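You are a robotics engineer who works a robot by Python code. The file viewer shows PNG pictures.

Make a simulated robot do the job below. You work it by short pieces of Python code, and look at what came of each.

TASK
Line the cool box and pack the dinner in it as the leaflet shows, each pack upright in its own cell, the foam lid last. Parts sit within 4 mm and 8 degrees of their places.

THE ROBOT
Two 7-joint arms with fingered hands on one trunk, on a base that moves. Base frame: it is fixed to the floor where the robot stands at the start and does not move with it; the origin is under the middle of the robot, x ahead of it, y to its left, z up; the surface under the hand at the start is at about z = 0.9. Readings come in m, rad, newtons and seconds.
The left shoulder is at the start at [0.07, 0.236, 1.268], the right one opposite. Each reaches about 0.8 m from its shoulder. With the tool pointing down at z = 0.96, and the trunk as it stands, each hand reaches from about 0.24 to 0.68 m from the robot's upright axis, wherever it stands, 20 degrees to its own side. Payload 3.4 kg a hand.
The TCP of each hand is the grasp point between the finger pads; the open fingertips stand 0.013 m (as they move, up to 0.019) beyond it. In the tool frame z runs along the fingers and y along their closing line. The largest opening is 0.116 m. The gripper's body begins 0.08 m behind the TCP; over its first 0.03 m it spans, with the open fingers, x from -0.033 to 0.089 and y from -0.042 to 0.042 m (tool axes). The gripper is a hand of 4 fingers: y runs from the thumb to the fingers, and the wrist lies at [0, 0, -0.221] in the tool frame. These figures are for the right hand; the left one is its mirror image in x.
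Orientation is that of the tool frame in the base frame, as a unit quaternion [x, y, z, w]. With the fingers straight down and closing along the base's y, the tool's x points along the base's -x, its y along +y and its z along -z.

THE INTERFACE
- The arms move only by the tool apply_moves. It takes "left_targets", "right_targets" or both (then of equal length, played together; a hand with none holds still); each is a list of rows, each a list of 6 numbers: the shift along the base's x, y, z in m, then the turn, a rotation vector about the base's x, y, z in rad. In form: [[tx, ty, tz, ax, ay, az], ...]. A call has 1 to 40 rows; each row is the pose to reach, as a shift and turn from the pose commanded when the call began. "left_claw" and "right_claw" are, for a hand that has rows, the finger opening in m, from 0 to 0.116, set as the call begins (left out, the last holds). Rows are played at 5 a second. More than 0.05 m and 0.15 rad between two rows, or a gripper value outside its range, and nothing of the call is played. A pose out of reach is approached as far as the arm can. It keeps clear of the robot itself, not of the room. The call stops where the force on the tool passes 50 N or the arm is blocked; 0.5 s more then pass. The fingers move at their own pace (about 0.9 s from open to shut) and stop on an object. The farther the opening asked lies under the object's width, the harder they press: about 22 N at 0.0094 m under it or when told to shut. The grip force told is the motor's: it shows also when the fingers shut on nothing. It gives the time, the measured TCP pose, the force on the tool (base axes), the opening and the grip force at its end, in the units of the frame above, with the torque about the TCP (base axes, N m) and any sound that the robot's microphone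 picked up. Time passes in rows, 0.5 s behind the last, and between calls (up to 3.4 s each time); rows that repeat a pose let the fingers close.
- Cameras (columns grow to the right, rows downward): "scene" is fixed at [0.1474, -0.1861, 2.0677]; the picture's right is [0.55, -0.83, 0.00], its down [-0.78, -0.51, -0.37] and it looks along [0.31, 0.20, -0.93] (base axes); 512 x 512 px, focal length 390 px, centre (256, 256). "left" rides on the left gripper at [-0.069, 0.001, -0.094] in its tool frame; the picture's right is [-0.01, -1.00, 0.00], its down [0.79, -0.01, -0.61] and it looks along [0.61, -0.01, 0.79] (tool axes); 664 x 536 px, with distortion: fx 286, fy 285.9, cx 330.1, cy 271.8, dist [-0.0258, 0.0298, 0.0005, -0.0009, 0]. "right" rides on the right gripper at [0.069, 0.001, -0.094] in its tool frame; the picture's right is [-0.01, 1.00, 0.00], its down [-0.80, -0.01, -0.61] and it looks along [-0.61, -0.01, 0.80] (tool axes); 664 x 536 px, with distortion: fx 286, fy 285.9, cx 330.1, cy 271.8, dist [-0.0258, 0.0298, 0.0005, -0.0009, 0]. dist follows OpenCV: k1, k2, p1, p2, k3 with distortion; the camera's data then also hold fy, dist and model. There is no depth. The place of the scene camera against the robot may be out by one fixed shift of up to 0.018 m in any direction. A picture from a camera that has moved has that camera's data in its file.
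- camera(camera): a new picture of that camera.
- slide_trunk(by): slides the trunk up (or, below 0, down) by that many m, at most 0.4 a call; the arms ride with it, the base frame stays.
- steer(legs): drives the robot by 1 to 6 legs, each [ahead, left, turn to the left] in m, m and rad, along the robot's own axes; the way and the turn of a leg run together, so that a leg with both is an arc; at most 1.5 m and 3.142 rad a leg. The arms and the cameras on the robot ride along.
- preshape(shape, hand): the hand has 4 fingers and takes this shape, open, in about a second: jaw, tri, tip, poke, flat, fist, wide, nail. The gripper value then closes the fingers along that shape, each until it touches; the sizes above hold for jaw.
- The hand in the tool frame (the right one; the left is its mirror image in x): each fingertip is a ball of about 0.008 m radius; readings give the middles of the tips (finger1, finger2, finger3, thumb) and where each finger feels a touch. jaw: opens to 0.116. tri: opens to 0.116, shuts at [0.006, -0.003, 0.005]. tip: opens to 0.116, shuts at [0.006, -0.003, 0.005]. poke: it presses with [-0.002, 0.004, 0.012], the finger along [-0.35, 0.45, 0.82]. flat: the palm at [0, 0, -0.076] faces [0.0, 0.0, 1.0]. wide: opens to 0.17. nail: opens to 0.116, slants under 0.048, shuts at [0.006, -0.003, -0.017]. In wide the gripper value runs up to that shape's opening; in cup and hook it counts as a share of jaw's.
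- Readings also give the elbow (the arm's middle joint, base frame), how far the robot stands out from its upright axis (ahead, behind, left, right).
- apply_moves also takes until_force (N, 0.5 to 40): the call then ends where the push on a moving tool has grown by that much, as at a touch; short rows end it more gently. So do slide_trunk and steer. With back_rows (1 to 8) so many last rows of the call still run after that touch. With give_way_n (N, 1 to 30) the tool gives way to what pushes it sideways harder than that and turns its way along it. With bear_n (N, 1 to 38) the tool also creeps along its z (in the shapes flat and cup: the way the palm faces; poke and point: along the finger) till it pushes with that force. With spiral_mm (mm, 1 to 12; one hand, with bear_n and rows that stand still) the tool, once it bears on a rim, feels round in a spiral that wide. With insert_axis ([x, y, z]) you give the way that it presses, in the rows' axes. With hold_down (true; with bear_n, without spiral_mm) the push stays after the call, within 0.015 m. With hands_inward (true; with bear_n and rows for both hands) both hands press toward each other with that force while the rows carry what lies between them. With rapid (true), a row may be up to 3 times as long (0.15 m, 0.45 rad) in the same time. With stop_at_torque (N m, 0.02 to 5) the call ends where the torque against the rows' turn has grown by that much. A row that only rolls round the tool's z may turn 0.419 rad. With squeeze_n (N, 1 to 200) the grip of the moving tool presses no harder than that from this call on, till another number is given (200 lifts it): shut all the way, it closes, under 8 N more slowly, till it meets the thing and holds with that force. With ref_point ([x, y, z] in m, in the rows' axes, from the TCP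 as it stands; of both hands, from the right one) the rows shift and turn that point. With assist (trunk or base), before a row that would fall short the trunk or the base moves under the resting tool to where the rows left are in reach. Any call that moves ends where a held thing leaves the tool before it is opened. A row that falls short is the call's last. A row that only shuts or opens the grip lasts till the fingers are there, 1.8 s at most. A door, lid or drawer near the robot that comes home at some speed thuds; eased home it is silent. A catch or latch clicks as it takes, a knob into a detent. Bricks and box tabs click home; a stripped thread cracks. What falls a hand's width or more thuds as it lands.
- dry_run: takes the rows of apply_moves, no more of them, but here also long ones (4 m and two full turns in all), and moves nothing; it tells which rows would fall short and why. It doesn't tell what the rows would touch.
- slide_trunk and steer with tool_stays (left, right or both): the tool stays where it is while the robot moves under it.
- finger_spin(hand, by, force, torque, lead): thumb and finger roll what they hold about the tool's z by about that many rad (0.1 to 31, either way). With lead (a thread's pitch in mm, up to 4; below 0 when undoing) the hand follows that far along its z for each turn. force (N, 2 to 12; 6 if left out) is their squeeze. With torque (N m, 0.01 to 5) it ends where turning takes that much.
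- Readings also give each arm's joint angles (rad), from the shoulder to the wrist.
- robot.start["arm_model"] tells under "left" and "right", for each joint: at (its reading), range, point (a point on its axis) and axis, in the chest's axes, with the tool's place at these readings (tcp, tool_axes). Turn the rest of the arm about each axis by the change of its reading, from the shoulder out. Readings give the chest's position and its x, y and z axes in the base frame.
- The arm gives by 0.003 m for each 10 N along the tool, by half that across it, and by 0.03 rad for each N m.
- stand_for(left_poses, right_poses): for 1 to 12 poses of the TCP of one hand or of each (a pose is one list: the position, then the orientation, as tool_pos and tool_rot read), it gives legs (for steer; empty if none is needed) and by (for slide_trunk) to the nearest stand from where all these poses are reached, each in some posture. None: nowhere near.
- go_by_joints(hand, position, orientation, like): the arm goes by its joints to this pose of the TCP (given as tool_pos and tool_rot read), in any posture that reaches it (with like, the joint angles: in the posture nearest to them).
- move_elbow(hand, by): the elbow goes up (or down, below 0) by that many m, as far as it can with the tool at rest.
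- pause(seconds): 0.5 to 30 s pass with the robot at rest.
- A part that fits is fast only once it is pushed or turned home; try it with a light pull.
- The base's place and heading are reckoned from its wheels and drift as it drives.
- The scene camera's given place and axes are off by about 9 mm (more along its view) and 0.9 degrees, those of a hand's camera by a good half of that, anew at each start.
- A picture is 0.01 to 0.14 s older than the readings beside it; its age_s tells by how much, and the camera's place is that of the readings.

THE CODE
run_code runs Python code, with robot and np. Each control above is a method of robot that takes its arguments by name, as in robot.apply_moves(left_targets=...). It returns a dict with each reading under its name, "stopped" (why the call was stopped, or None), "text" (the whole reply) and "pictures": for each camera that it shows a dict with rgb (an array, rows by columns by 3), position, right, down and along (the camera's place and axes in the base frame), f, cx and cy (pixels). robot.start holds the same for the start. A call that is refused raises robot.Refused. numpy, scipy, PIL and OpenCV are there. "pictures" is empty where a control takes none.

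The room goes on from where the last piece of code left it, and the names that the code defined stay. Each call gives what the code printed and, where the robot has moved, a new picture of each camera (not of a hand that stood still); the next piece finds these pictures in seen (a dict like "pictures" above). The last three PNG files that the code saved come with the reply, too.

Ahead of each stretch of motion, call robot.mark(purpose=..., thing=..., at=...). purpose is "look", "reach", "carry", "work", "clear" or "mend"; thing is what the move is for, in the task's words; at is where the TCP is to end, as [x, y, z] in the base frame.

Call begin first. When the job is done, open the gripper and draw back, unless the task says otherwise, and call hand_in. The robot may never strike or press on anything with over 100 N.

Request:
begin()

```text
The code runs in /workdir/runs/start0.
clock: 0.0
left_tool_pos: [0.3571, 0.2052, 1.2536]
left_tool_rot: [-0.001, 1.0, 0.0, 0.0]
left_ft_force: [-0.8, -0.4, -0.3]
left_moment: [0.01, 0.03, 0.05]
left_opening: 0.1159
left_grip_force: 0.1
left_shape: jaw
left_fingertips: [[-0.0194, 0.066, 0.0052], [0.0193, 0.0659, 0.0049], [0.0186, -0.0663, 0.005], [-0.0187, -0.0662, 0.0045]]
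left_joint angles: [-0.173, 2.384, 0.679, 2.039, -0.691, 1.508, -0.77]
left_elbow: [0.1291, 0.4093, 1.4695]
right_tool_pos: [0.5328, -0.1984, 1.1854]
right_tool_rot: [0.0, 1.0, 0.0, 0.0]
right_ft_force: [0.0, -0.8, -0.3]
right_moment: [-0.01, 0.03, 0.01]
right_opening: 0.1159
right_grip_force: 0.2
right_shape: jaw
right_fingertips: [[0.0186, 0.0666, 0.0049], [-0.0186, 0.066, 0.0044], [-0.0194, -0.0657, 0.0052], [0.0188, -0.0659, 0.0056]]
right_joint angles: [1.822, 0.651, -1.506, 1.379, -1.414, 1.819, 2.325]
right_elbow: [0.2964, -0.378, 1.3296]
trunk travel left (down, up): [-0.775, 0.165]
robot x, y, heading: [0.0032, 0.0025, -0.001]
stands out: [0.584, 0.263, 0.487, 0.446]
chest position: [0.0027, 0.0, 1.2687]
chest axes: [[1.0, 0.0, -0.0025], [0.0, 1.0, -0.0001], [0.0025, 0.0001, 1.0]]
at 0 s; pictures: scene, right, left
```

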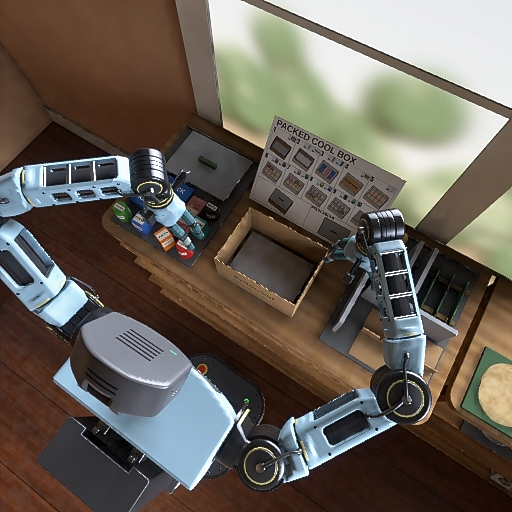

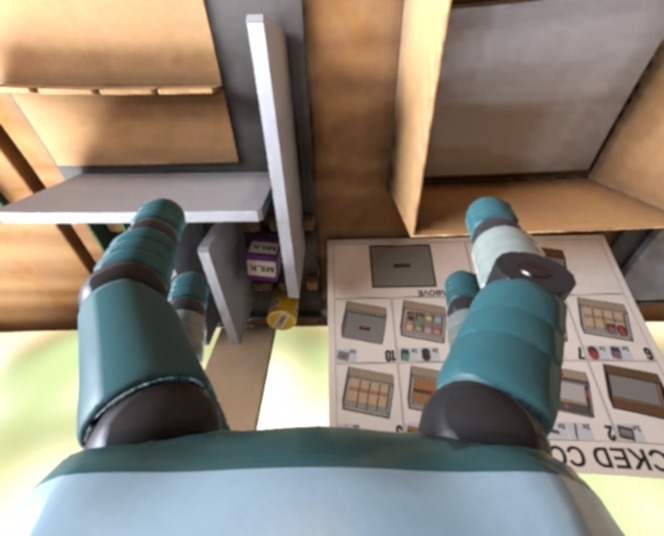

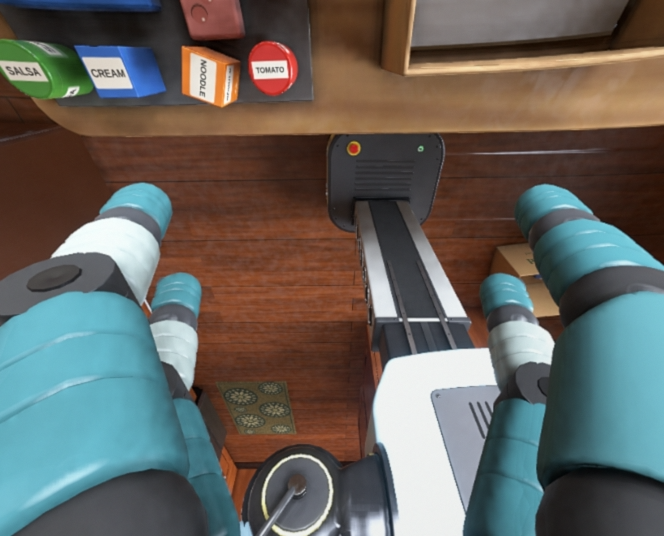

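```python
import numpy as np, cv2, json
from PIL import Image
S=robot.start
print(S.keys())
for k,p in S['pictures'].items():
    print(k,{a:(b if a!='rgb' else b.shape) for a,b in p.items()})
print(S['arm_model'])
def save(img,name,scale=1,box=None,rot=0):
    im=Image.fromarray(np.asarray(img).astype(np.uint8))
    if box: im=im.crop(box)
    if scale!=1: im=im.resize((int(im.width*scale),int(im.height*scale)),Image.LANCZOS)
    if rot: im=im.rotate(rot,expand=True,resample=Image.BICUBIC)
    im.save(name)
P=S['pictures']
save(P['scene']['rgb'],'a.png',7,(240,105,420,255))
save(P['scene']['rgb'],'b.png',3,(90,100,512,440))
save(P['right']['rgb'],'c.png',3,(320,230,664,490),180)
```

```text
dict_keys(['stopped', 'text', 'clock', 'left_tool_pos', 'left_tool_rot', 'left_ft_force', 'left_moment', 'left_opening', 'left_grip_force', 'left_shape', 'left_fingertips', 'left_joint angles', 'left_elbow', 'right_tool_pos', 'right_tool_rot', 'right_ft_force', 'right_moment', 'right_opening', 'right_grip_force', 'right_shape', 'right_fingertips', 'right_joint angles', 'right_elbow', 'trunk travel left (down, up)', 'robot x, y, heading', 'stands out', 'chest position', 'chest axes', 'pictures', 'arm_model'])
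scene {'position': array([ 0.1474, -0.1861,  2.0677]), 'right': array([ 0.5517, -0.834 ,  0.    ]), 'down': array([-0.7756, -0.5131, -0.3677]), 'along': array([ 0.3067,  0.2029, -0.9299]), 'f': 390.0, 'cx': 256.0, 'cy': 256.0, 'age_s': 0.093, 'rgb': (512, 512, 3)}
right {'position': array([ 0.4643, -0.1967,  1.2787]), 'right': array([0.0076, 1.    , 0.0024]), 'down': array([ 0.7959, -0.0074,  0.6055]), 'along': array([ 0.6055, -0.0026, -0.7959]), 'f': 286.0, 'cx': 330.1, 'cy': 271.8, 'fy': 285.9, 'dist': array([-0.0258,  0.0298,  0.0005, -0.0009,  0.    ]), 'model': 'radial', 'age_s': 0.016, 'rgb': (536, 664, 3)}
left {'position': array([0.4253, 0.2063, 1.3463]), 'right': array([ 0.0071, -1.    ,  0.0014]), 'down': array([-0.794 , -0.0048,  0.6078]), 'along': array([-0.6078, -0.0055, -0.7941]), 'f': 286.0, 'cx': 330.1, 'cy': 271.8, 'fy': 285.9, 'dist': array([-0.0258,  0.0298,  0.0005, -0.0009,  0.    ]), 'model': 'radial', 'age_s': 0.047, 'rgb': (536, 664, 3)}
{'left': {'at': [-0.17296, 2.38395, 0.67893, 2.03802, -0.69063, 1.50727, -0.76934], 'range': [[-1.15192, 2.96706], [-0.40143, 2.56563], [-2.56563, 2.56563], [0.03491, 2.51327], [-2.86234, 2.86234], [-2.00713, 2.00713], [-3.00197, 3.00197]], 'point': [[0.0668, 0.1691, 0.0003], [0.0668, 0.236, 0.0003], [0.0769, 0.2924, 0.059], [0.1245, 0.4108, 0.2045], [0.206, 0.3529, 0.2207], [0.3494, 0.205, 0.2082], [0.3496, 0.205, 0.1532]], 'axis': [[0.0, -1.0, -0.0001], [0.9855, 0.0, -0.1696], [-0.1232, -0.6872, -0.716], [0.5282, 0.5654, -0.6335], [-0.6946, 0.7168, 0.0606], [0.7183, 0.6958, 0.0031], [-0.0042, 0.0, 1.0]], 'slides': [False, False, False, False, False, False, False], 'tcp': [0.3503, 0.205, -0.0132], 'tool_axes': [[-1.0, -0.0001, -0.0042], [-0.0001, 1.0, 0.0], [0.0042, 0.0, -1.0]]}, 'right': {'at': [1.82177, 0.65083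, -1.50535, 1.37881, -1.41302, 1.81933, 2.32495], 'range': [[-1.15192, 2.96706], [-0.40143, 2.56563], [-2.56563, 2.56563], [0.03491, 2.51327], [-2.86234, 2.86234], [-2.00713, 2.00713], [-3.00197, 3.00197]], 'point': [[0.0668, -0.1693, 0.0002], [0.0668, -0.2362, 0.0002], [0.13, -0.2859, 0.0166], [0.2937, -0.3791, 0.061], [0.3808, -0.3361, 0.0896], [0.5264, -0.1991, 0.141], [0.5266, -0.1991, 0.086]], 'axis': [[0.0, -1.0, -0.0001], [0.2509, 0.0001, -0.968], [0.7702, -0.6058, 0.1995], [-0.2886, -0.0521, 0.956], [0.7053, 0.6637, 0.2491], [-0.6848, 0.7288, -0.0028], [0.0042, 0.0002, -1.0]], 'slides': [False, False, False, False, False, False, False], 'tcp': [0.5273, -0.1991, -0.0804], 'tool_axes': [[-1.0, -0.0001, -0.0042], [-0.0001, 1.0, 0.0002], [0.0042, 0.0002, -1.0]]}}
at 0 s; pictures: a.png, b.png, c.png
```

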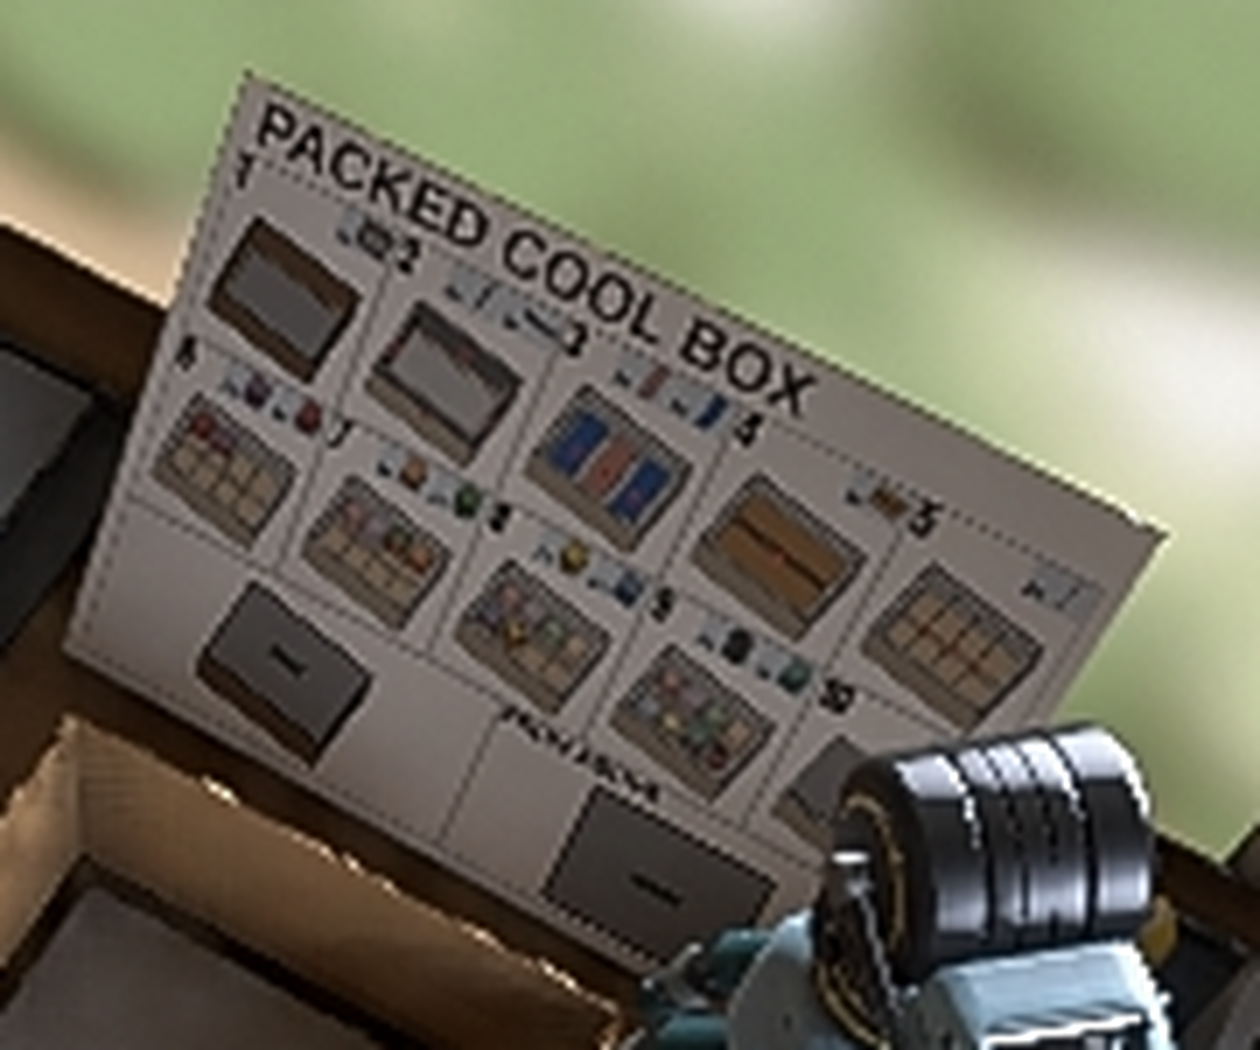

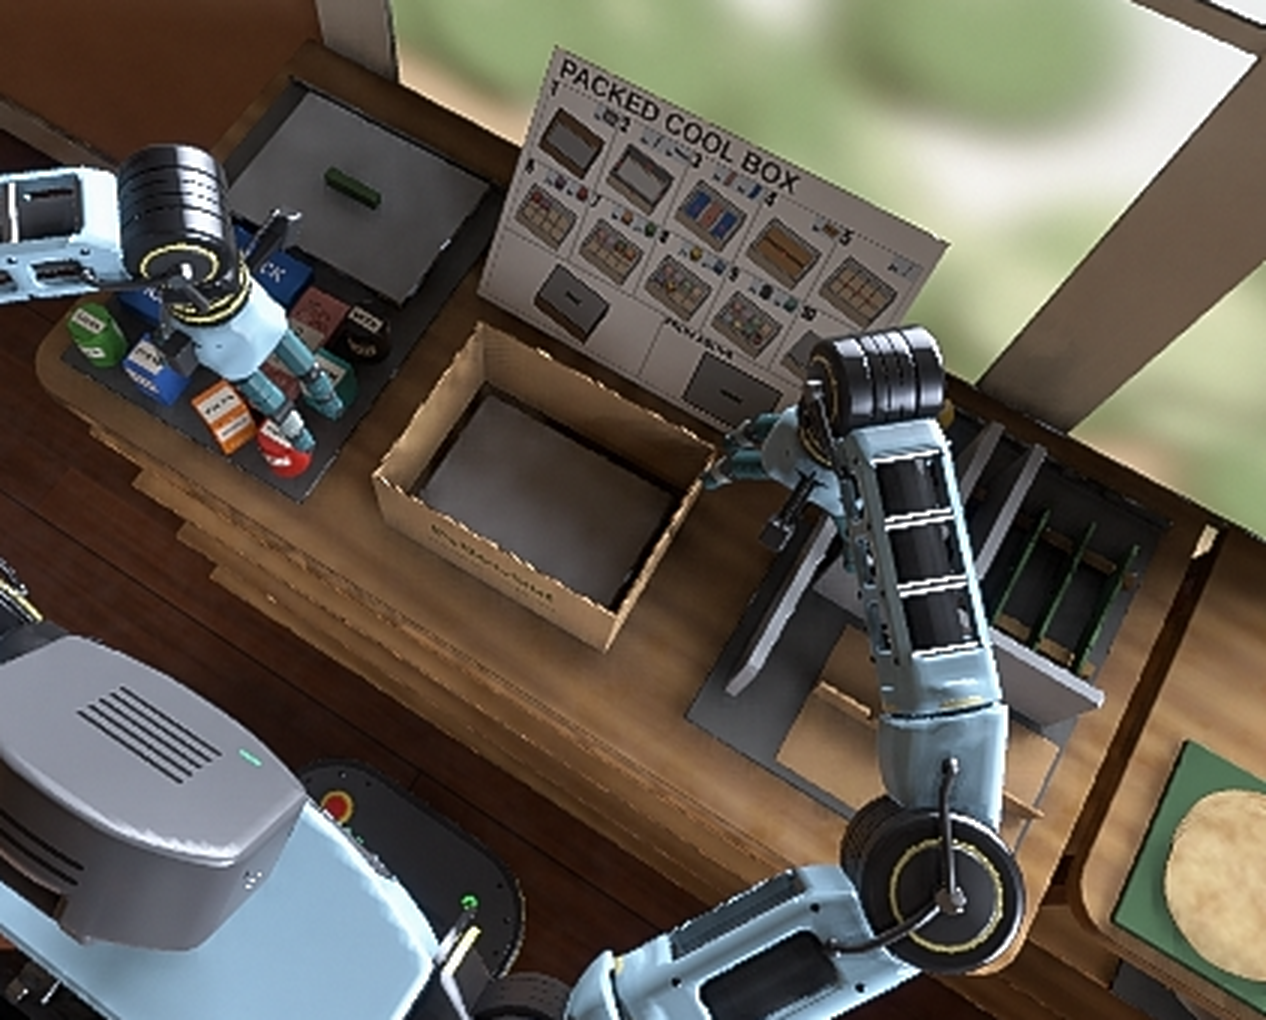

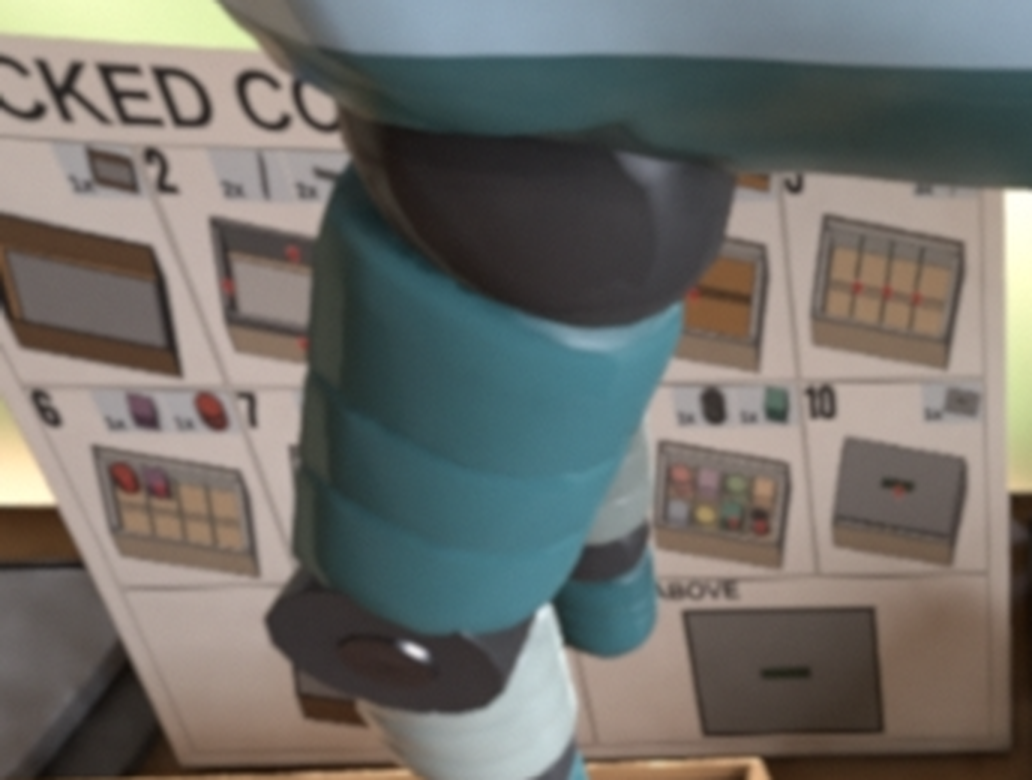

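```python
from scipy.spatial.transform import Rotation as Rot
from PIL import ImageDraw
import pickle,os
LOG={'start':S['pictures']}
def KD(p):
    K=np.array([[p['f'],0,p['cx']],[0,p.get('fy',p['f']),p['cy']],[0,0,1.]])
    return K,np.array(p.get('dist',np.zeros(5)),float)
def camR(p): # columns right, down, along
    M=np.array([p['right'],p['down'],p['along']]).T
    U,_,Vt=np.linalg.svd(M); return U@Vt
def ray(p,uv):
    K,D=KD(p)
    n=cv2.undistortPoints(np.array(uv,float).reshape(-1,1,2),K,D).reshape(-1,2)
    d=np.c_[n,np.ones(len(n))]@camR(p).T
    d/=np.linalg.norm(d,axis=1)[:,None]
    return d if np.ndim(uv)>1 else d[0]
def bp(p,uv,z,ax=2):
    d=ray(p,uv); o=np.array(p['position'])
    if d.ndim==1: return o+d*(z-o[ax])/d[ax]
    return o+d*((z-o[ax])/d[:,ax])[:,None]
def proj(p,X):
    K,D=KD(p); X=np.array(X,float); one=X.ndim==1
    Y=(X.reshape(-1,3)-np.array(p['position']))@camR(p)
    uv=cv2.projectPoints(Y.reshape(-1,1,3),np.zeros(3),np.zeros(3),K,D)[0].reshape(-1,2)
    return uv[0] if one else uv
def tri(obs):
    A=np.zeros((3,3));b=np.zeros(3)
    for p,uv in obs:
        d=ray(p,uv);M=np.eye(3)-np.outer(d,d);A+=M;b+=M@np.array(p['position'])
    X=np.linalg.solve(A,b)
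    return X,[np.round(proj(p,X)-np.array(uv),1) for p,uv in obs]
def zoom(p,name,box,scale,grid=10,gamma=1.0,pts=None,lines=None):
    img=p['rgb'] if isinstance(p,dict) else p
    a=(255*(np.asarray(img)/255.)**gamma).astype(np.uint8)
    im=Image.fromarray(a).crop(box)
    im=im.resize((int(im.width*scale),int(im.height*scale)),Image.BICUBIC)
    d=ImageDraw.Draw(im)
    f=lambda u,v:((u+.5-box[0])*scale,(v+.5-box[1])*scale)
    if grid:
        for u in range(-(-box[0]//grid)*grid,box[2],grid):
            x,_=f(u,0); d.line([(x,0),(x,8)],fill=(255,255,0)); d.text((x+2,8),str(u),fill=(255,255,0))
            for v in range(-(-box[1]//grid)*grid,box[3],grid):
                x,y=f(u,v); d.point([(x,y),(x+1,y),(x-1,y),(x,y+1),(x,y-1)],fill=(0,255,255))
        for v in range(-(-box[1]//grid)*grid,box[3],grid):
            _,y=f(0,v); d.line([(0,y),(8,y)],fill=(255,255,0)); d.text((10,y-5),str(v),fill=(255,255,0))
    if pts is not None:
        for u,v in pts:
            x,y=f(u,v); d.ellipse([x-3,y-3,x+3,y+3],outline=(255,0,0))
    if lines is not None:
        for L in lines:
            d.line([f(*q) for q in L],fill=(255,0,255),width=1)
    im.save(name)
np.set_printoptions(precision=4,suppress=True,linewidth=160)
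zoom(P['scene'],'a.png',(310,220,500,410),6,gamma=.7)
zoom(P['scene'],'b.png',(100,110,340,330),5,gamma=.7)
zoom(P['right'],'c.png',(0,0,400,360),3,grid=20,gamma=.8)
```

```text
at 0 s; pictures: a.png, b.png, c.png
```

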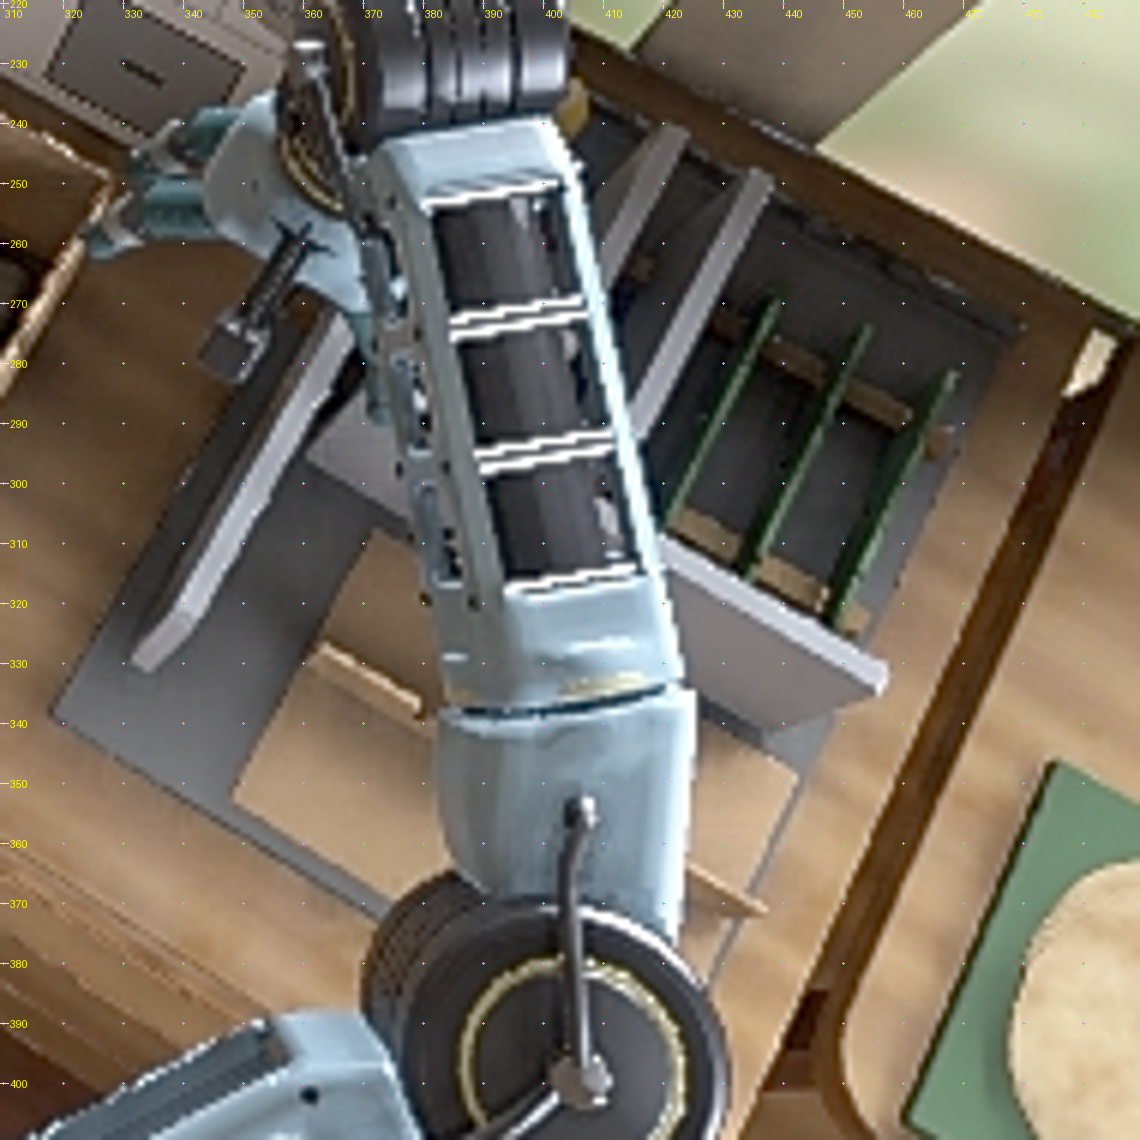

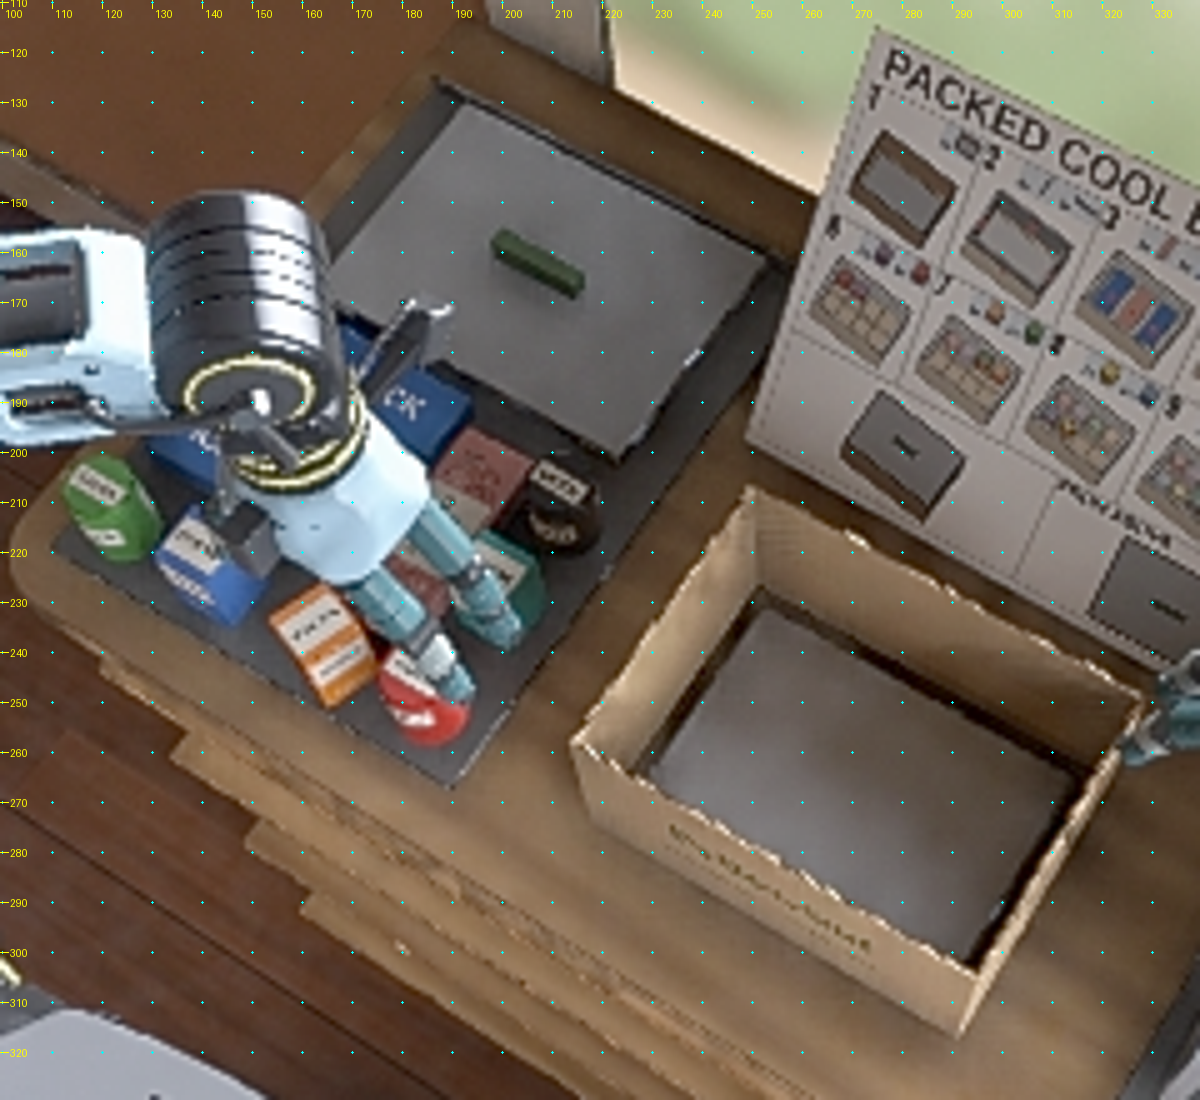

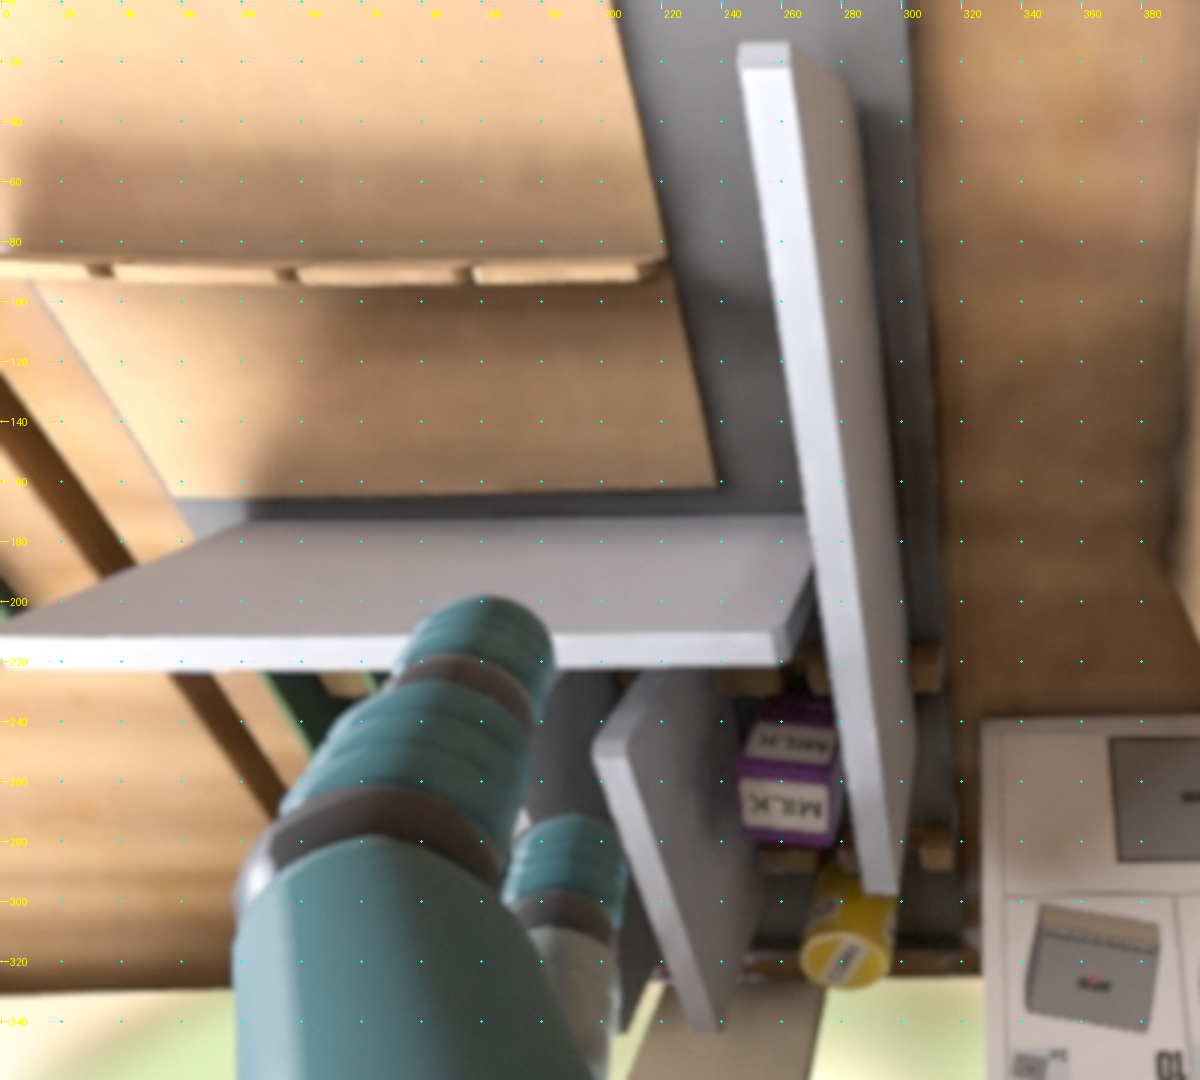

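```python
sc,rc,lc=P['scene'],P['right'],P['left']
zoom(rc,'a.png',(380,0,664,260),4,grid=20,gamma=.7)
zoom(lc,'b.png',(0,0,664,150),2,grid=20,gamma=.7)
print('box far-right top',tri([(sc,(328,248.5)),(rc,(415,235))]))
print('box near-left top',tri([(sc,(214,257.5)),(lc,(407,76))]))
print('box near-left bot',tri([(sc,(218,272)),(lc,(383,68))]))
print('tray L corner',tri([(sc,(190,267)),(lc,(313,100))]))
print('long1 near top',tri([(sc,(341,321)),(rc,(255,22))]))
print('long2 left top',tri([(sc,(456,332)),(rc,(0,216))]))
for z in (1.0,1.03,1.05):
    print(z,bp(sc,[(214,257.5),(249.5,207),(328,248.5),(295,305)],z))
print(bp(sc,[(218,272),(291.5,316.5)],.9))
```

```text
box far-right top (array([ 0.6105, -0.1179,  1.0406]), [array([-2.3,  1.7]), array([-3.5,  7.7])])
box near-left top (array([0.4136, 0.1359, 1.0415]), [array([-1.1,  0.5]), array([ 2.6, -4.1])])
box near-left bot (array([0.4152, 0.1377, 0.9107]), [array([-1. ,  0.4]), array([ 1.7, -2.9])])
tray L corner (array([0.3804, 0.2244, 0.9072]), [array([-1.6,  0.2]), array([ 2.6, -3. ])])
long1 near top (array([ 0.4503, -0.2465,  1.0519]), [array([-2.3, -0.5]), array([-8.9,  4.2])])
long2 left top (array([ 0.6007, -0.5272,  1.0142]), [array([-1.4,  2.3]), array([2.9, 7.3])])
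1.0 [[ 0.4275  0.1472  1.    ]
 [ 0.6246  0.1537  1.    ]
 [ 0.6373 -0.1181  1.    ]
 [ 0.4366 -0.1259  1.    ]]
1.03 [[ 0.4196  0.1378  1.03  ]
 [ 0.6111  0.1441  1.03  ]
 [ 0.6236 -0.12    1.03  ]
 [ 0.4285 -0.1276  1.03  ]]
1.05 [[ 0.4143  0.1316  1.05  ]
 [ 0.6022  0.1378  1.05  ]
 [ 0.6144 -0.1213  1.05  ]
 [ 0.4231 -0.1287  1.05  ]]
[[ 0.4206  0.139   0.9   ]
 [ 0.4273 -0.1301  0.9   ]]
at 0 s; pictures: a.png, b.png
```

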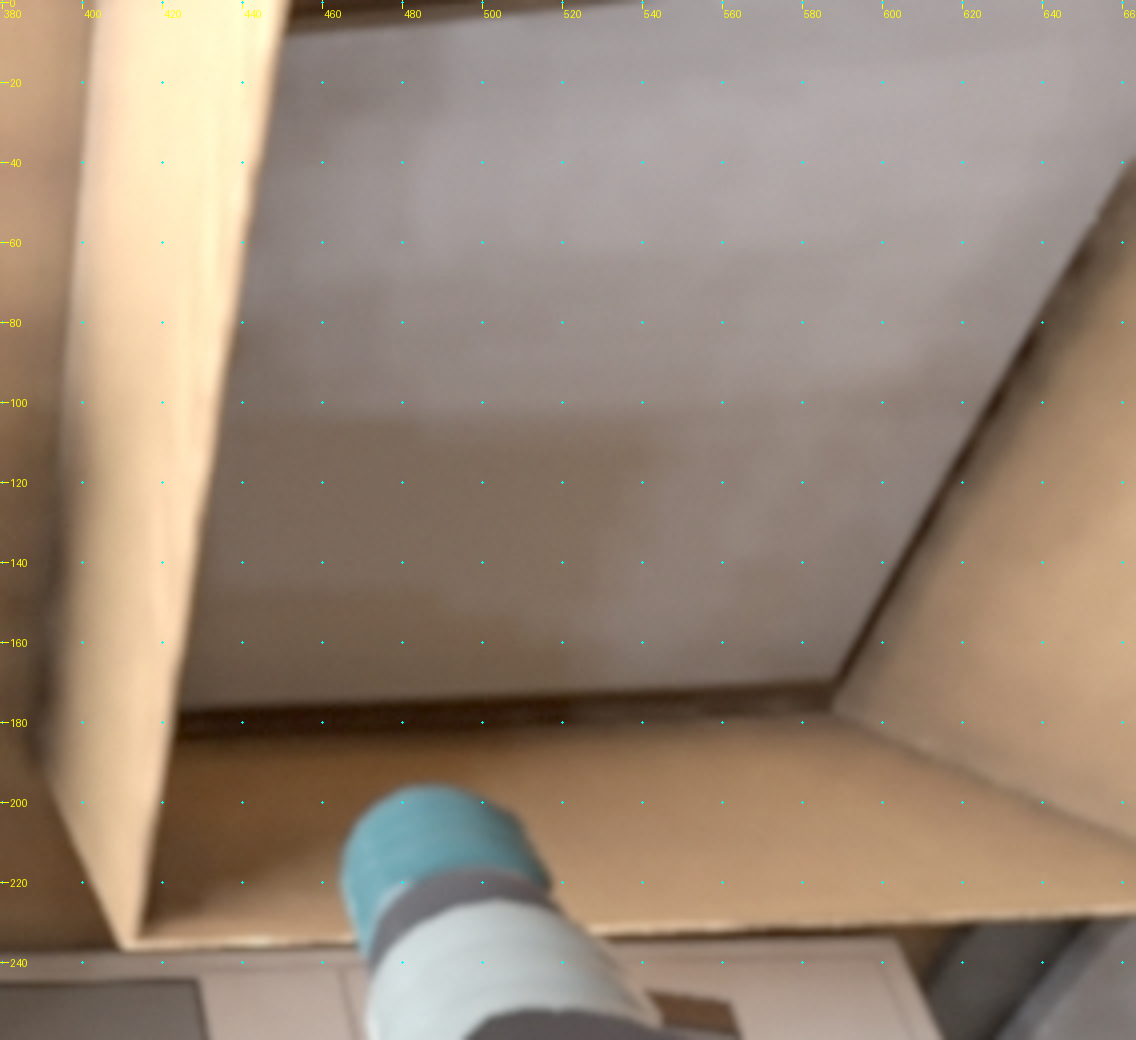

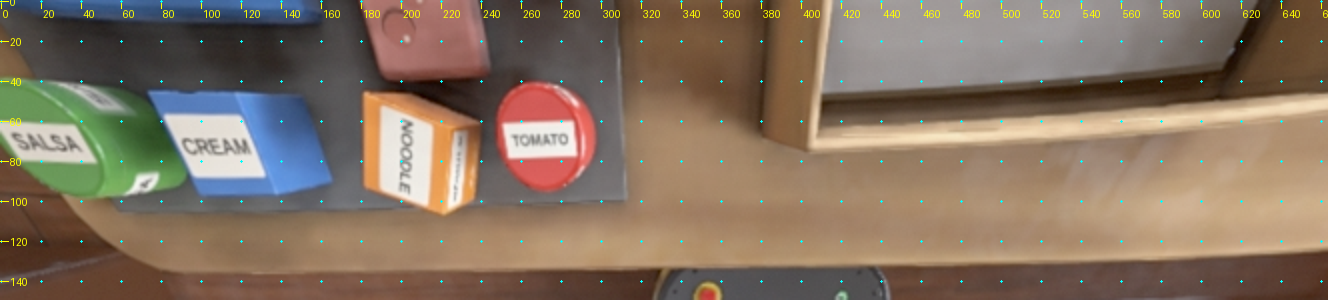

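```python
zoom(sc,'a.png',(90,220,400,480),4,grid=20,gamma=.5)
zoom(lc,'b.png',(280,100,520,380),4,grid=20,gamma=.6)
print('table edge',bp(sc,[(120,240),(200,293),(300,358),(400,425)],.9), bp(lc,[(100,134),(330,133),(660,124)],.9))
print('lid',bp(sc,[(191,130),(253,162),(223,201),(166,168)],.92),bp(sc,[(199,157),(215,166)],.94))
print('short walls',bp(sc,[(422,241),(436,249),(415,290)],1.03), bp(rc,[(203,249),(235,342),(208,343)],1.03))
print('dividers',bp(sc,[(438,270),(421,306),(454,274),(434,315),(468,282),(449,322)],.96))
print('deck',bp(sc,[(348,352),(371,308),(442,349)],.91),bp(sc,[(363,328),(437,371)],.96))
print('corn',bp(rc,(282,319),.98),'milk',bp(rc,(262,268),.98))
def Rt(yaw=0,tilt=(0,0,0)):
    return Rot.from_rotvec(tilt)*Rot.from_euler('z',yaw,degrees=True)*Rot.from_quat([0,1,0,0])
def pose(p,R): return [float(x) for x in p]+[float(x) for x in R.as_quat()]
for p in [(0.71,-0.33,1.03),(0.72,-0.52,.96),(0.78,-.27,.98)]:
    print(p,robot.stand_for(right_poses=[pose(p,Rt())])['text'])
```

```text
table edge [[ 0.3339  0.4709  0.9   ]
 [ 0.3336  0.1455  0.9   ]
 [ 0.3364 -0.215   0.9   ]
 [ 0.3343 -0.5371  0.9   ]] [[ 0.3306  0.5343  0.9   ]
 [ 0.3352  0.2051  0.9   ]
 [ 0.3443 -0.2516  0.9   ]]
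lid [[0.8058 0.5322 0.92  ]
 [0.815  0.2681 0.92  ]
 [0.6302 0.2659 0.92  ]
 [0.6276 0.5065 0.92  ]] [[0.7175 0.4273 0.94  ]
 [0.7181 0.3596 0.94  ]]
short walls [[ 0.7948 -0.3361  1.03  ]
 [ 0.7939 -0.3803  1.03  ]
 [ 0.6479 -0.3823  1.03  ]] [[ 0.6227 -0.3284  1.03  ]
 [ 0.7711 -0.3264  1.03  ]
 [ 0.7728 -0.3634  1.03  ]]
dividers [[ 0.7773 -0.4266  0.96  ]
 [ 0.647  -0.4307  0.96  ]
 [ 0.792  -0.4718  0.96  ]
 [ 0.6432 -0.4731  0.96  ]
 [ 0.7914 -0.5165  0.96  ]
 [ 0.6481 -0.5173  0.96  ]]
deck [[ 0.4264 -0.3224  0.91  ]
 [ 0.5802 -0.3179  0.91  ]
 [ 0.5853 -0.547   0.91  ]] [[ 0.4969 -0.32    0.96  ]
 [ 0.5038 -0.544   0.96  ]]
corn [ 0.7799 -0.2706  0.98  ] milk [ 0.6845 -0.2861  0.98  ]
(0.71, -0.33, 1.03) legs: [[0.0, -0.225, 0.0], [0.0, 0.0, 1.047]]
by: 0.0
(0.72, -0.52, 0.96) legs: [[0.0, -0.45, 0.0], [0.0, 0.0, 1.047]]
by: -0.1
(0.78, -0.27, 0.98) legs: [[0.0, -0.15, 0.0], [0.0, 0.0, 1.047]]
by: 0.0
at 0 s; pictures: scene, a.png, b.png
```

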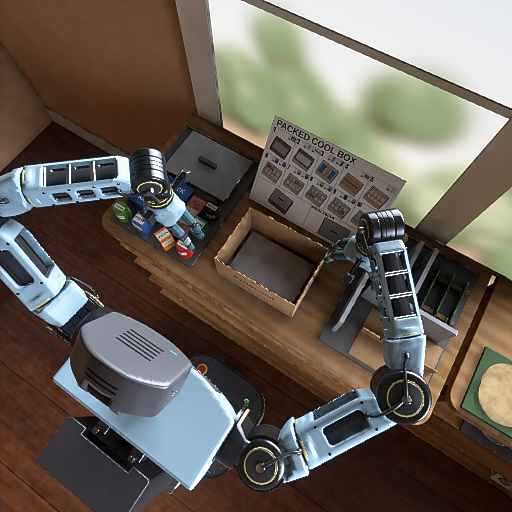

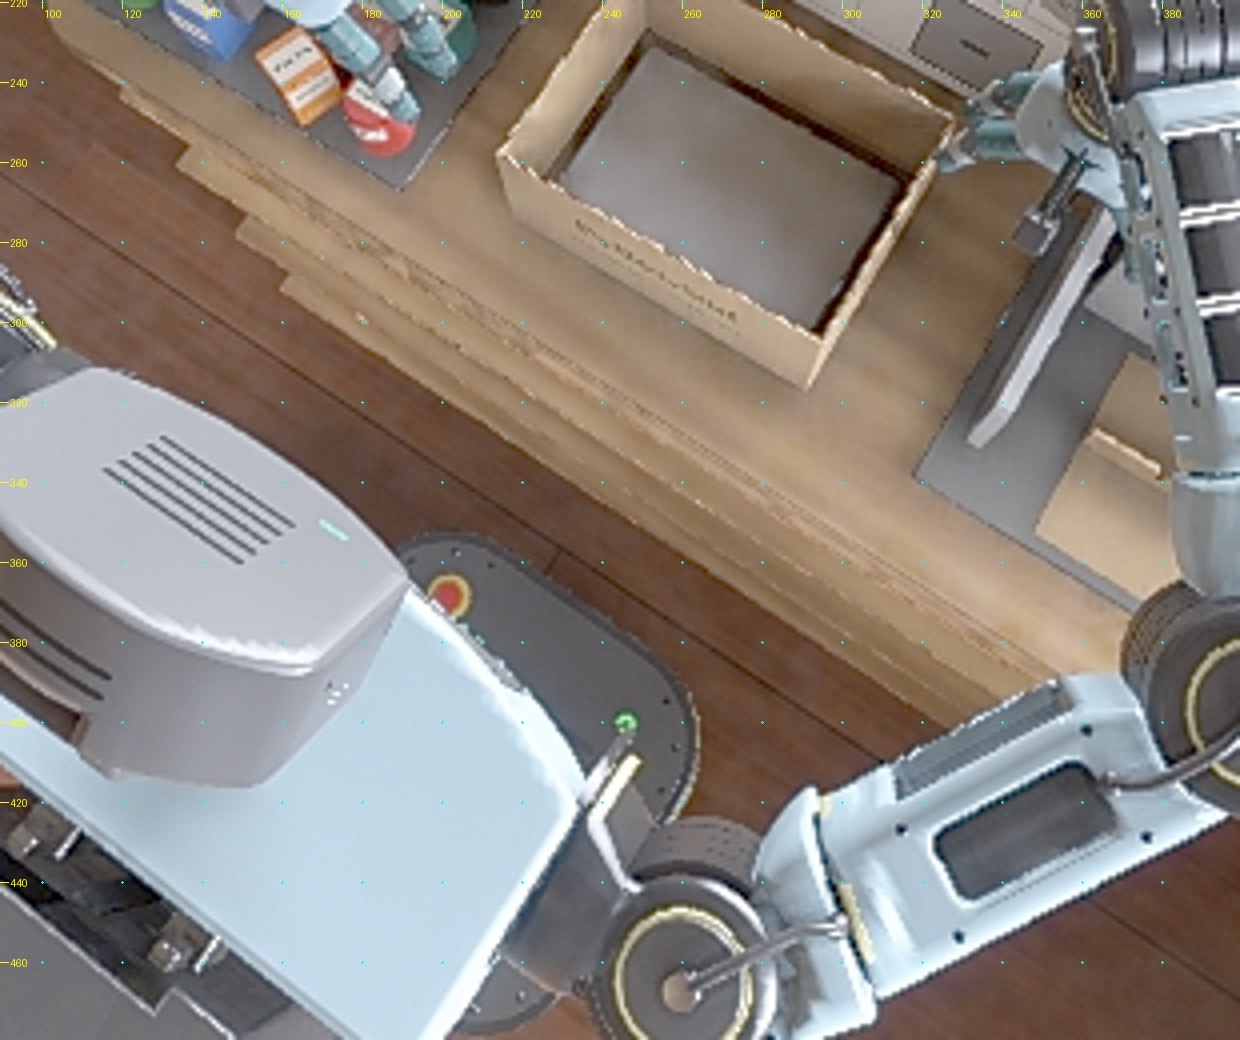

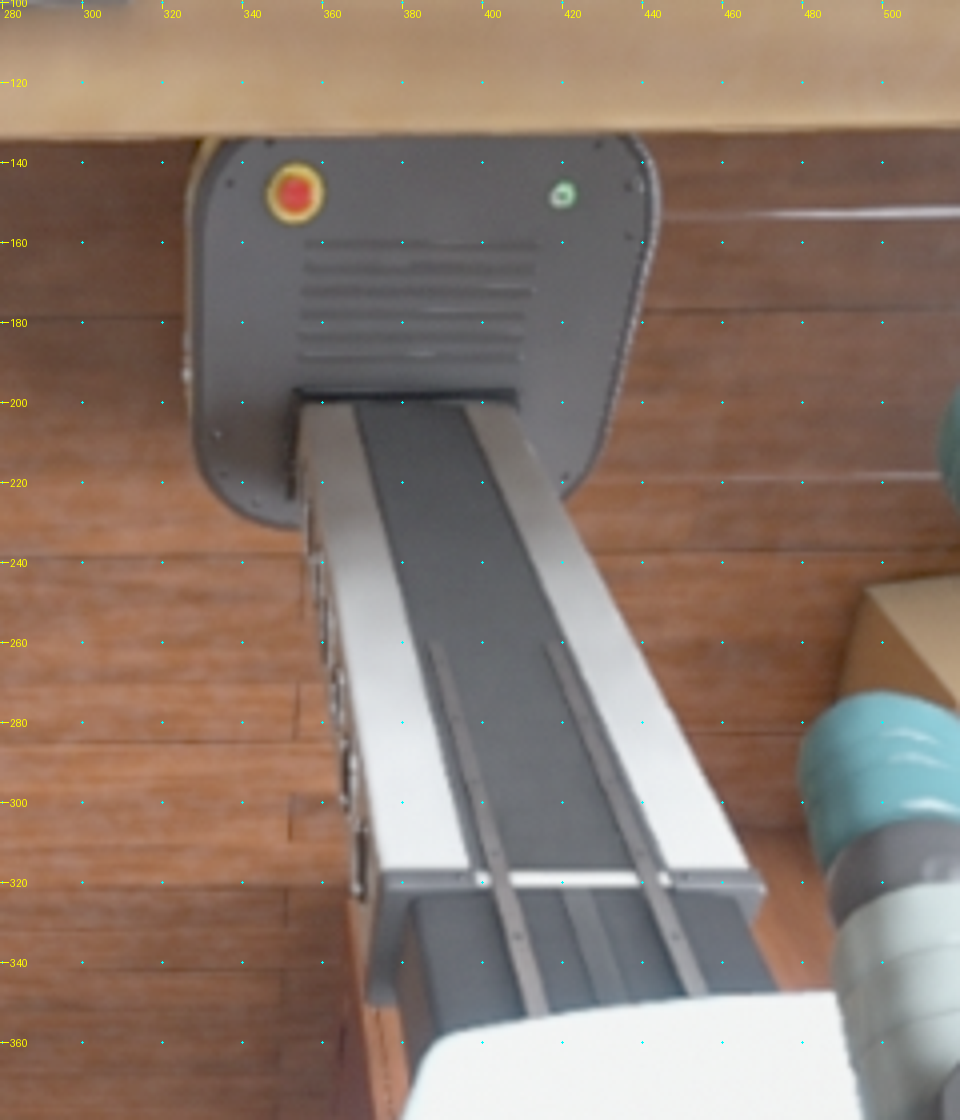

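```python
X,_=tri([(sc,(202,368)),(lc,(353,148))]);print(X,_)
X2,_=tri([(sc,(246,400)),(lc,(420,148))]);print(X2,_)
zb=X2[2]
print('base outline',bp(sc,[(200,353),(212,354),(230,364),(245,374),(258,387),(264,402),(260,418)],zb))
print(bp(lc,[(326,160),(444,150),(350,231)],zb))
print('drawer ends',bp(sc,[(120,243),(134,260),(149,277),(160,292)],.35,0))
for x in(.30,.32,.34,.36,.38): print(x,bp(sc,[(160,292),(250,352),(325,400)],x,0))
for dx in (0.60,0.63,0.66,0.69):
    print(dx,robot.stand_for(right_poses=[pose((dx,-.3,1.03),Rt())],left_poses=[pose((dx,.3,1.0),Rt())])['text'].replace('\n',' '))
```

```text
[0.1578 0.1166 0.2529] [array([-0.9,  0.2]), array([ 0.8, -0.8])]
[ 0.1571 -0.126   0.2487] [array([-0.2,  0.1]), array([ 0.2, -0.2])]
base outline [[ 0.209   0.1612  0.2487]
 [ 0.2356  0.1129  0.2487]
 [ 0.2446  0.0191  0.2487]
 [ 0.246  -0.0618  0.2487]
 [ 0.232  -0.1407  0.2487]
 [ 0.1945 -0.1968  0.2487]
 [ 0.1309 -0.2177  0.2487]]
[[ 0.1105  0.2176  0.2487]
 [ 0.1501 -0.2149  0.2487]
 [-0.1901  0.1135  0.2487]]
drawer ends [[0.35   0.5524 0.741 ]
 [0.35   0.5504 0.568 ]
 [0.35   0.5349 0.3732]
 [0.35   0.5502 0.1008]]
0.3 [[ 0.3     0.3685  0.5862]
 [ 0.3    -0.0589  0.6162]
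 [ 0.3    -0.3596  0.6887]]
0.32 [[ 0.32    0.4412  0.3921]
 [ 0.32   -0.0422  0.426 ]
 [ 0.32   -0.3824  0.508 ]]
0.34 [[ 0.34    0.5139  0.1979]
 [ 0.34   -0.0256  0.2358]
 [ 0.34   -0.4051  0.3272]]
0.36 [[ 0.36    0.5865  0.0037]
 [ 0.36   -0.0089  0.0456]
 [ 0.36   -0.4279  0.1465]]
0.38 [[ 0.38    0.6592 -0.1904]
 [ 0.38    0.0078 -0.1447]
 [ 0.38   -0.4506 -0.0342]]
0.6 legs: [] by: 0.0
0.63 legs: None by: None
0.66 legs: None by: None
0.69 legs: None by: None
at 0 s; pictures: scene
```

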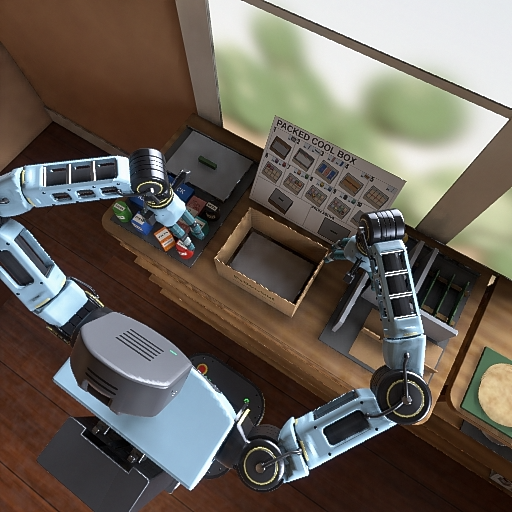

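```python
from scipy.optimize import least_squares
AM=S['arm_model']
def fk(h,q,all=False):
    m=AM[h];R=np.eye(3);t=np.zeros(3);pts=[]
    for i in range(7):
        p=np.array(m['point'][i]);a=np.array(m['axis'][i]);a=a/np.linalg.norm(a)
        pts.append(R@p+t)
        Ri=Rot.from_rotvec(a*(q[i]-m['at'][i])).as_matrix()
        t=R@(p-Ri@p)+t;R=R@Ri
    T=np.array(m['tool_axes']).T
    out=(R@np.array(m['tcp'])+t,R@T)
    return out+(np.array(pts),) if all else out
for h in('left','right'):
    p,R,pts=fk(h,AM[h]['at'],True)
    print(h,p,np.linalg.norm(pts[3]-pts[1]),np.linalg.norm(pts[5]-pts[3]))
    q=np.array(AM[h]['at'])
    for e in(.035,.2,.35,.5,.7):
        q[3]=e;pts=fk(h,q,True)[2];print('  ',e,np.linalg.norm(pts[5]-pts[1]))
ST=dict(S)
def cur(h): return np.array(ST[h+'_tool_pos']),Rot.from_quat(ST[h+'_tool_rot'])
def dry(h,wps,off=(0,0,0)):
    p0,R0=cur(h)
    rows=[list(map(float,np.r_[np.array(p)-off-p0,(R*R0.inv()).as_rotvec()])) for p,R in wps]
    return robot.dry_run(**{h+'_targets':rows})['text']
off=np.array([.065,0,0])
for p,R in [((.69,-.33,1.02),Rt()),((.69,-.375,1.02),Rt()),((.72,-.43,.95),Rt(0,(0,-.2,0))),((.72,-.52,.95),Rt(0,(0,-.3,0))),((.78,-.27,.97),Rt(0,(0,-.35,0))),((.59,-.4,1.02),Rt(90)),((.59,-.4,1.02),Rt(-90))]:
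    print(p,dry('right',[(p,R)],off))
for p,R in [((.52,.3,1.2),Rt(90)),((.52,.3,1.2),Rt(-90)),((.718,.39,.95),Rt(90,(0,-.2,0)))]:
    print(p,dry('left',[(p,R)],off))
```

```text
left [ 0.3503  0.205  -0.0132] 0.2749217525042353 0.30487266194265433
   0.035 0.5778598285935853
   0.2 0.5797942651024669
   0.35 0.5781393570881134
   0.5 0.5732427257550589
   0.7 0.5617218118721045
right [ 0.5273 -0.1991 -0.0804] 0.2749557418931272 0.30487585998238687
   0.035 0.5778900108671231
   0.2 0.5798315021555867
   0.35 0.5781827696282402
   0.5 0.5732920507987671
   0.7 0.5617785525341463
(0.69, -0.33, 1.02) every row is in reach
right fingertips at the last pose, as now bent (base frame): [[0.605, -0.265, 1.015], [0.643, -0.265, 1.015], [0.643, -0.397, 1.015], [0.605, -0.397, 1.015]]
(0.69, -0.375, 1.02) every row is in reach
right fingertips at the last pose, as now bent (base frame): [[0.605, -0.31, 1.015], [0.643, -0.31, 1.015], [0.643, -0.442, 1.015], [0.605, -0.442, 1.015]]
(0.72, -0.43, 0.95) right hand would fall short: row 1 (row 1: the arm is stretched; short by 0.004 m and 0.0 rad; the last pose is in reach with the trunk moved by -0.05 m; with assist the robot looks for a place from which the rows are in reach)
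right fingertips at the last pose, as now bent (base frame): [[0.637, -0.365, 0.942], [0.674, -0.365, 0.949], [0.674, -0.497, 0.949], [0.637, -0.497, 0.942]]
(0.72, -0.52, 0.95) right hand would fall short: row 1 (row 1: the arm is stretched; short by 0.035 m and 0.017 rad; no clear posture reaches the last pose from here; it does with the base 0.1 m ahead and 0.0 to the left; it does with the tool turned by [0.0, -0.524, 0.0] rad about the base axes; with assist the robot looks for a place from which the rows are in reach)
right fingertips at the last pose, as now bent (base frame): [[0.637, -0.455, 0.94], [0.674, -0.455, 0.951], [0.674, -0.587, 0.951], [0.637, -0.587, 0.94]]
(0.78, -0.27, 0.97) every row is in reach
right fingertips at the last pose, as now bent (base frame): [[0.698, -0.205, 0.959], [0.734, -0.205, 0.972], [0.734, -0.337, 0.972], [0.698, -0.337, 0.959]]
(0.59, -0.4, 1.02) every row is in reach
right fingertips at the last pose, as now bent (base frame): [[0.458, -0.42, 1.015], [0.458, -0.382, 1.015], [0.59, -0.382, 1.015], [0.59, -0.42, 1.015]]
(0.59, -0.4, 1.02) right hand would fall short: row 1 (row 1: joint 3, 7 at its end (1 is at the shoulder); short by 0.075 m and 0.471 rad; another posture of the arm reaches the last pose; with assist the robot looks for a place from which the rows are in reach)
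right fingertips at the last pose, as now bent (base frame): [[0.59, -0.382, 1.015], [0.59, -0.42, 1.015], [0.458, -0.42, 1.015], [0.458, -0.382, 1.015]]
(0.52, 0.3, 1.2) every row is in reach
left fingertips at the last pose, as now bent (base frame): [[0.387, 0.319, 1.195], [0.387, 0.281, 1.195], [0.519, 0.281, 1.195], [0.519, 0.319, 1.195]]
(0.52, 0.3, 1.2) every row is in reach
left fingertips at the last pose, as now bent (base frame): [[0.519, 0.281, 1.195], [0.519, 0.319, 1.195], [0.387, 0.319, 1.195], [0.387, 0.281, 1.195]]
(0.718, 0.39, 0.95) left hand would fall short: row 1 (row 1: joint 1, 2 at its end (1 is at the shoulder); short by 0.062 m and 0.209 rad; another posture of the arm reaches the last pose; with assist the robot looks for a place from which the rows are in reach)
left fingertips at the last pose, as now bent (base frame): [[0.588, 0.409, 0.932], [0.588, 0.371, 0.932], [0.717, 0.371, 0.958], [0.717, 0.409, 0.958]]
at 0 s; pictures: scene
```

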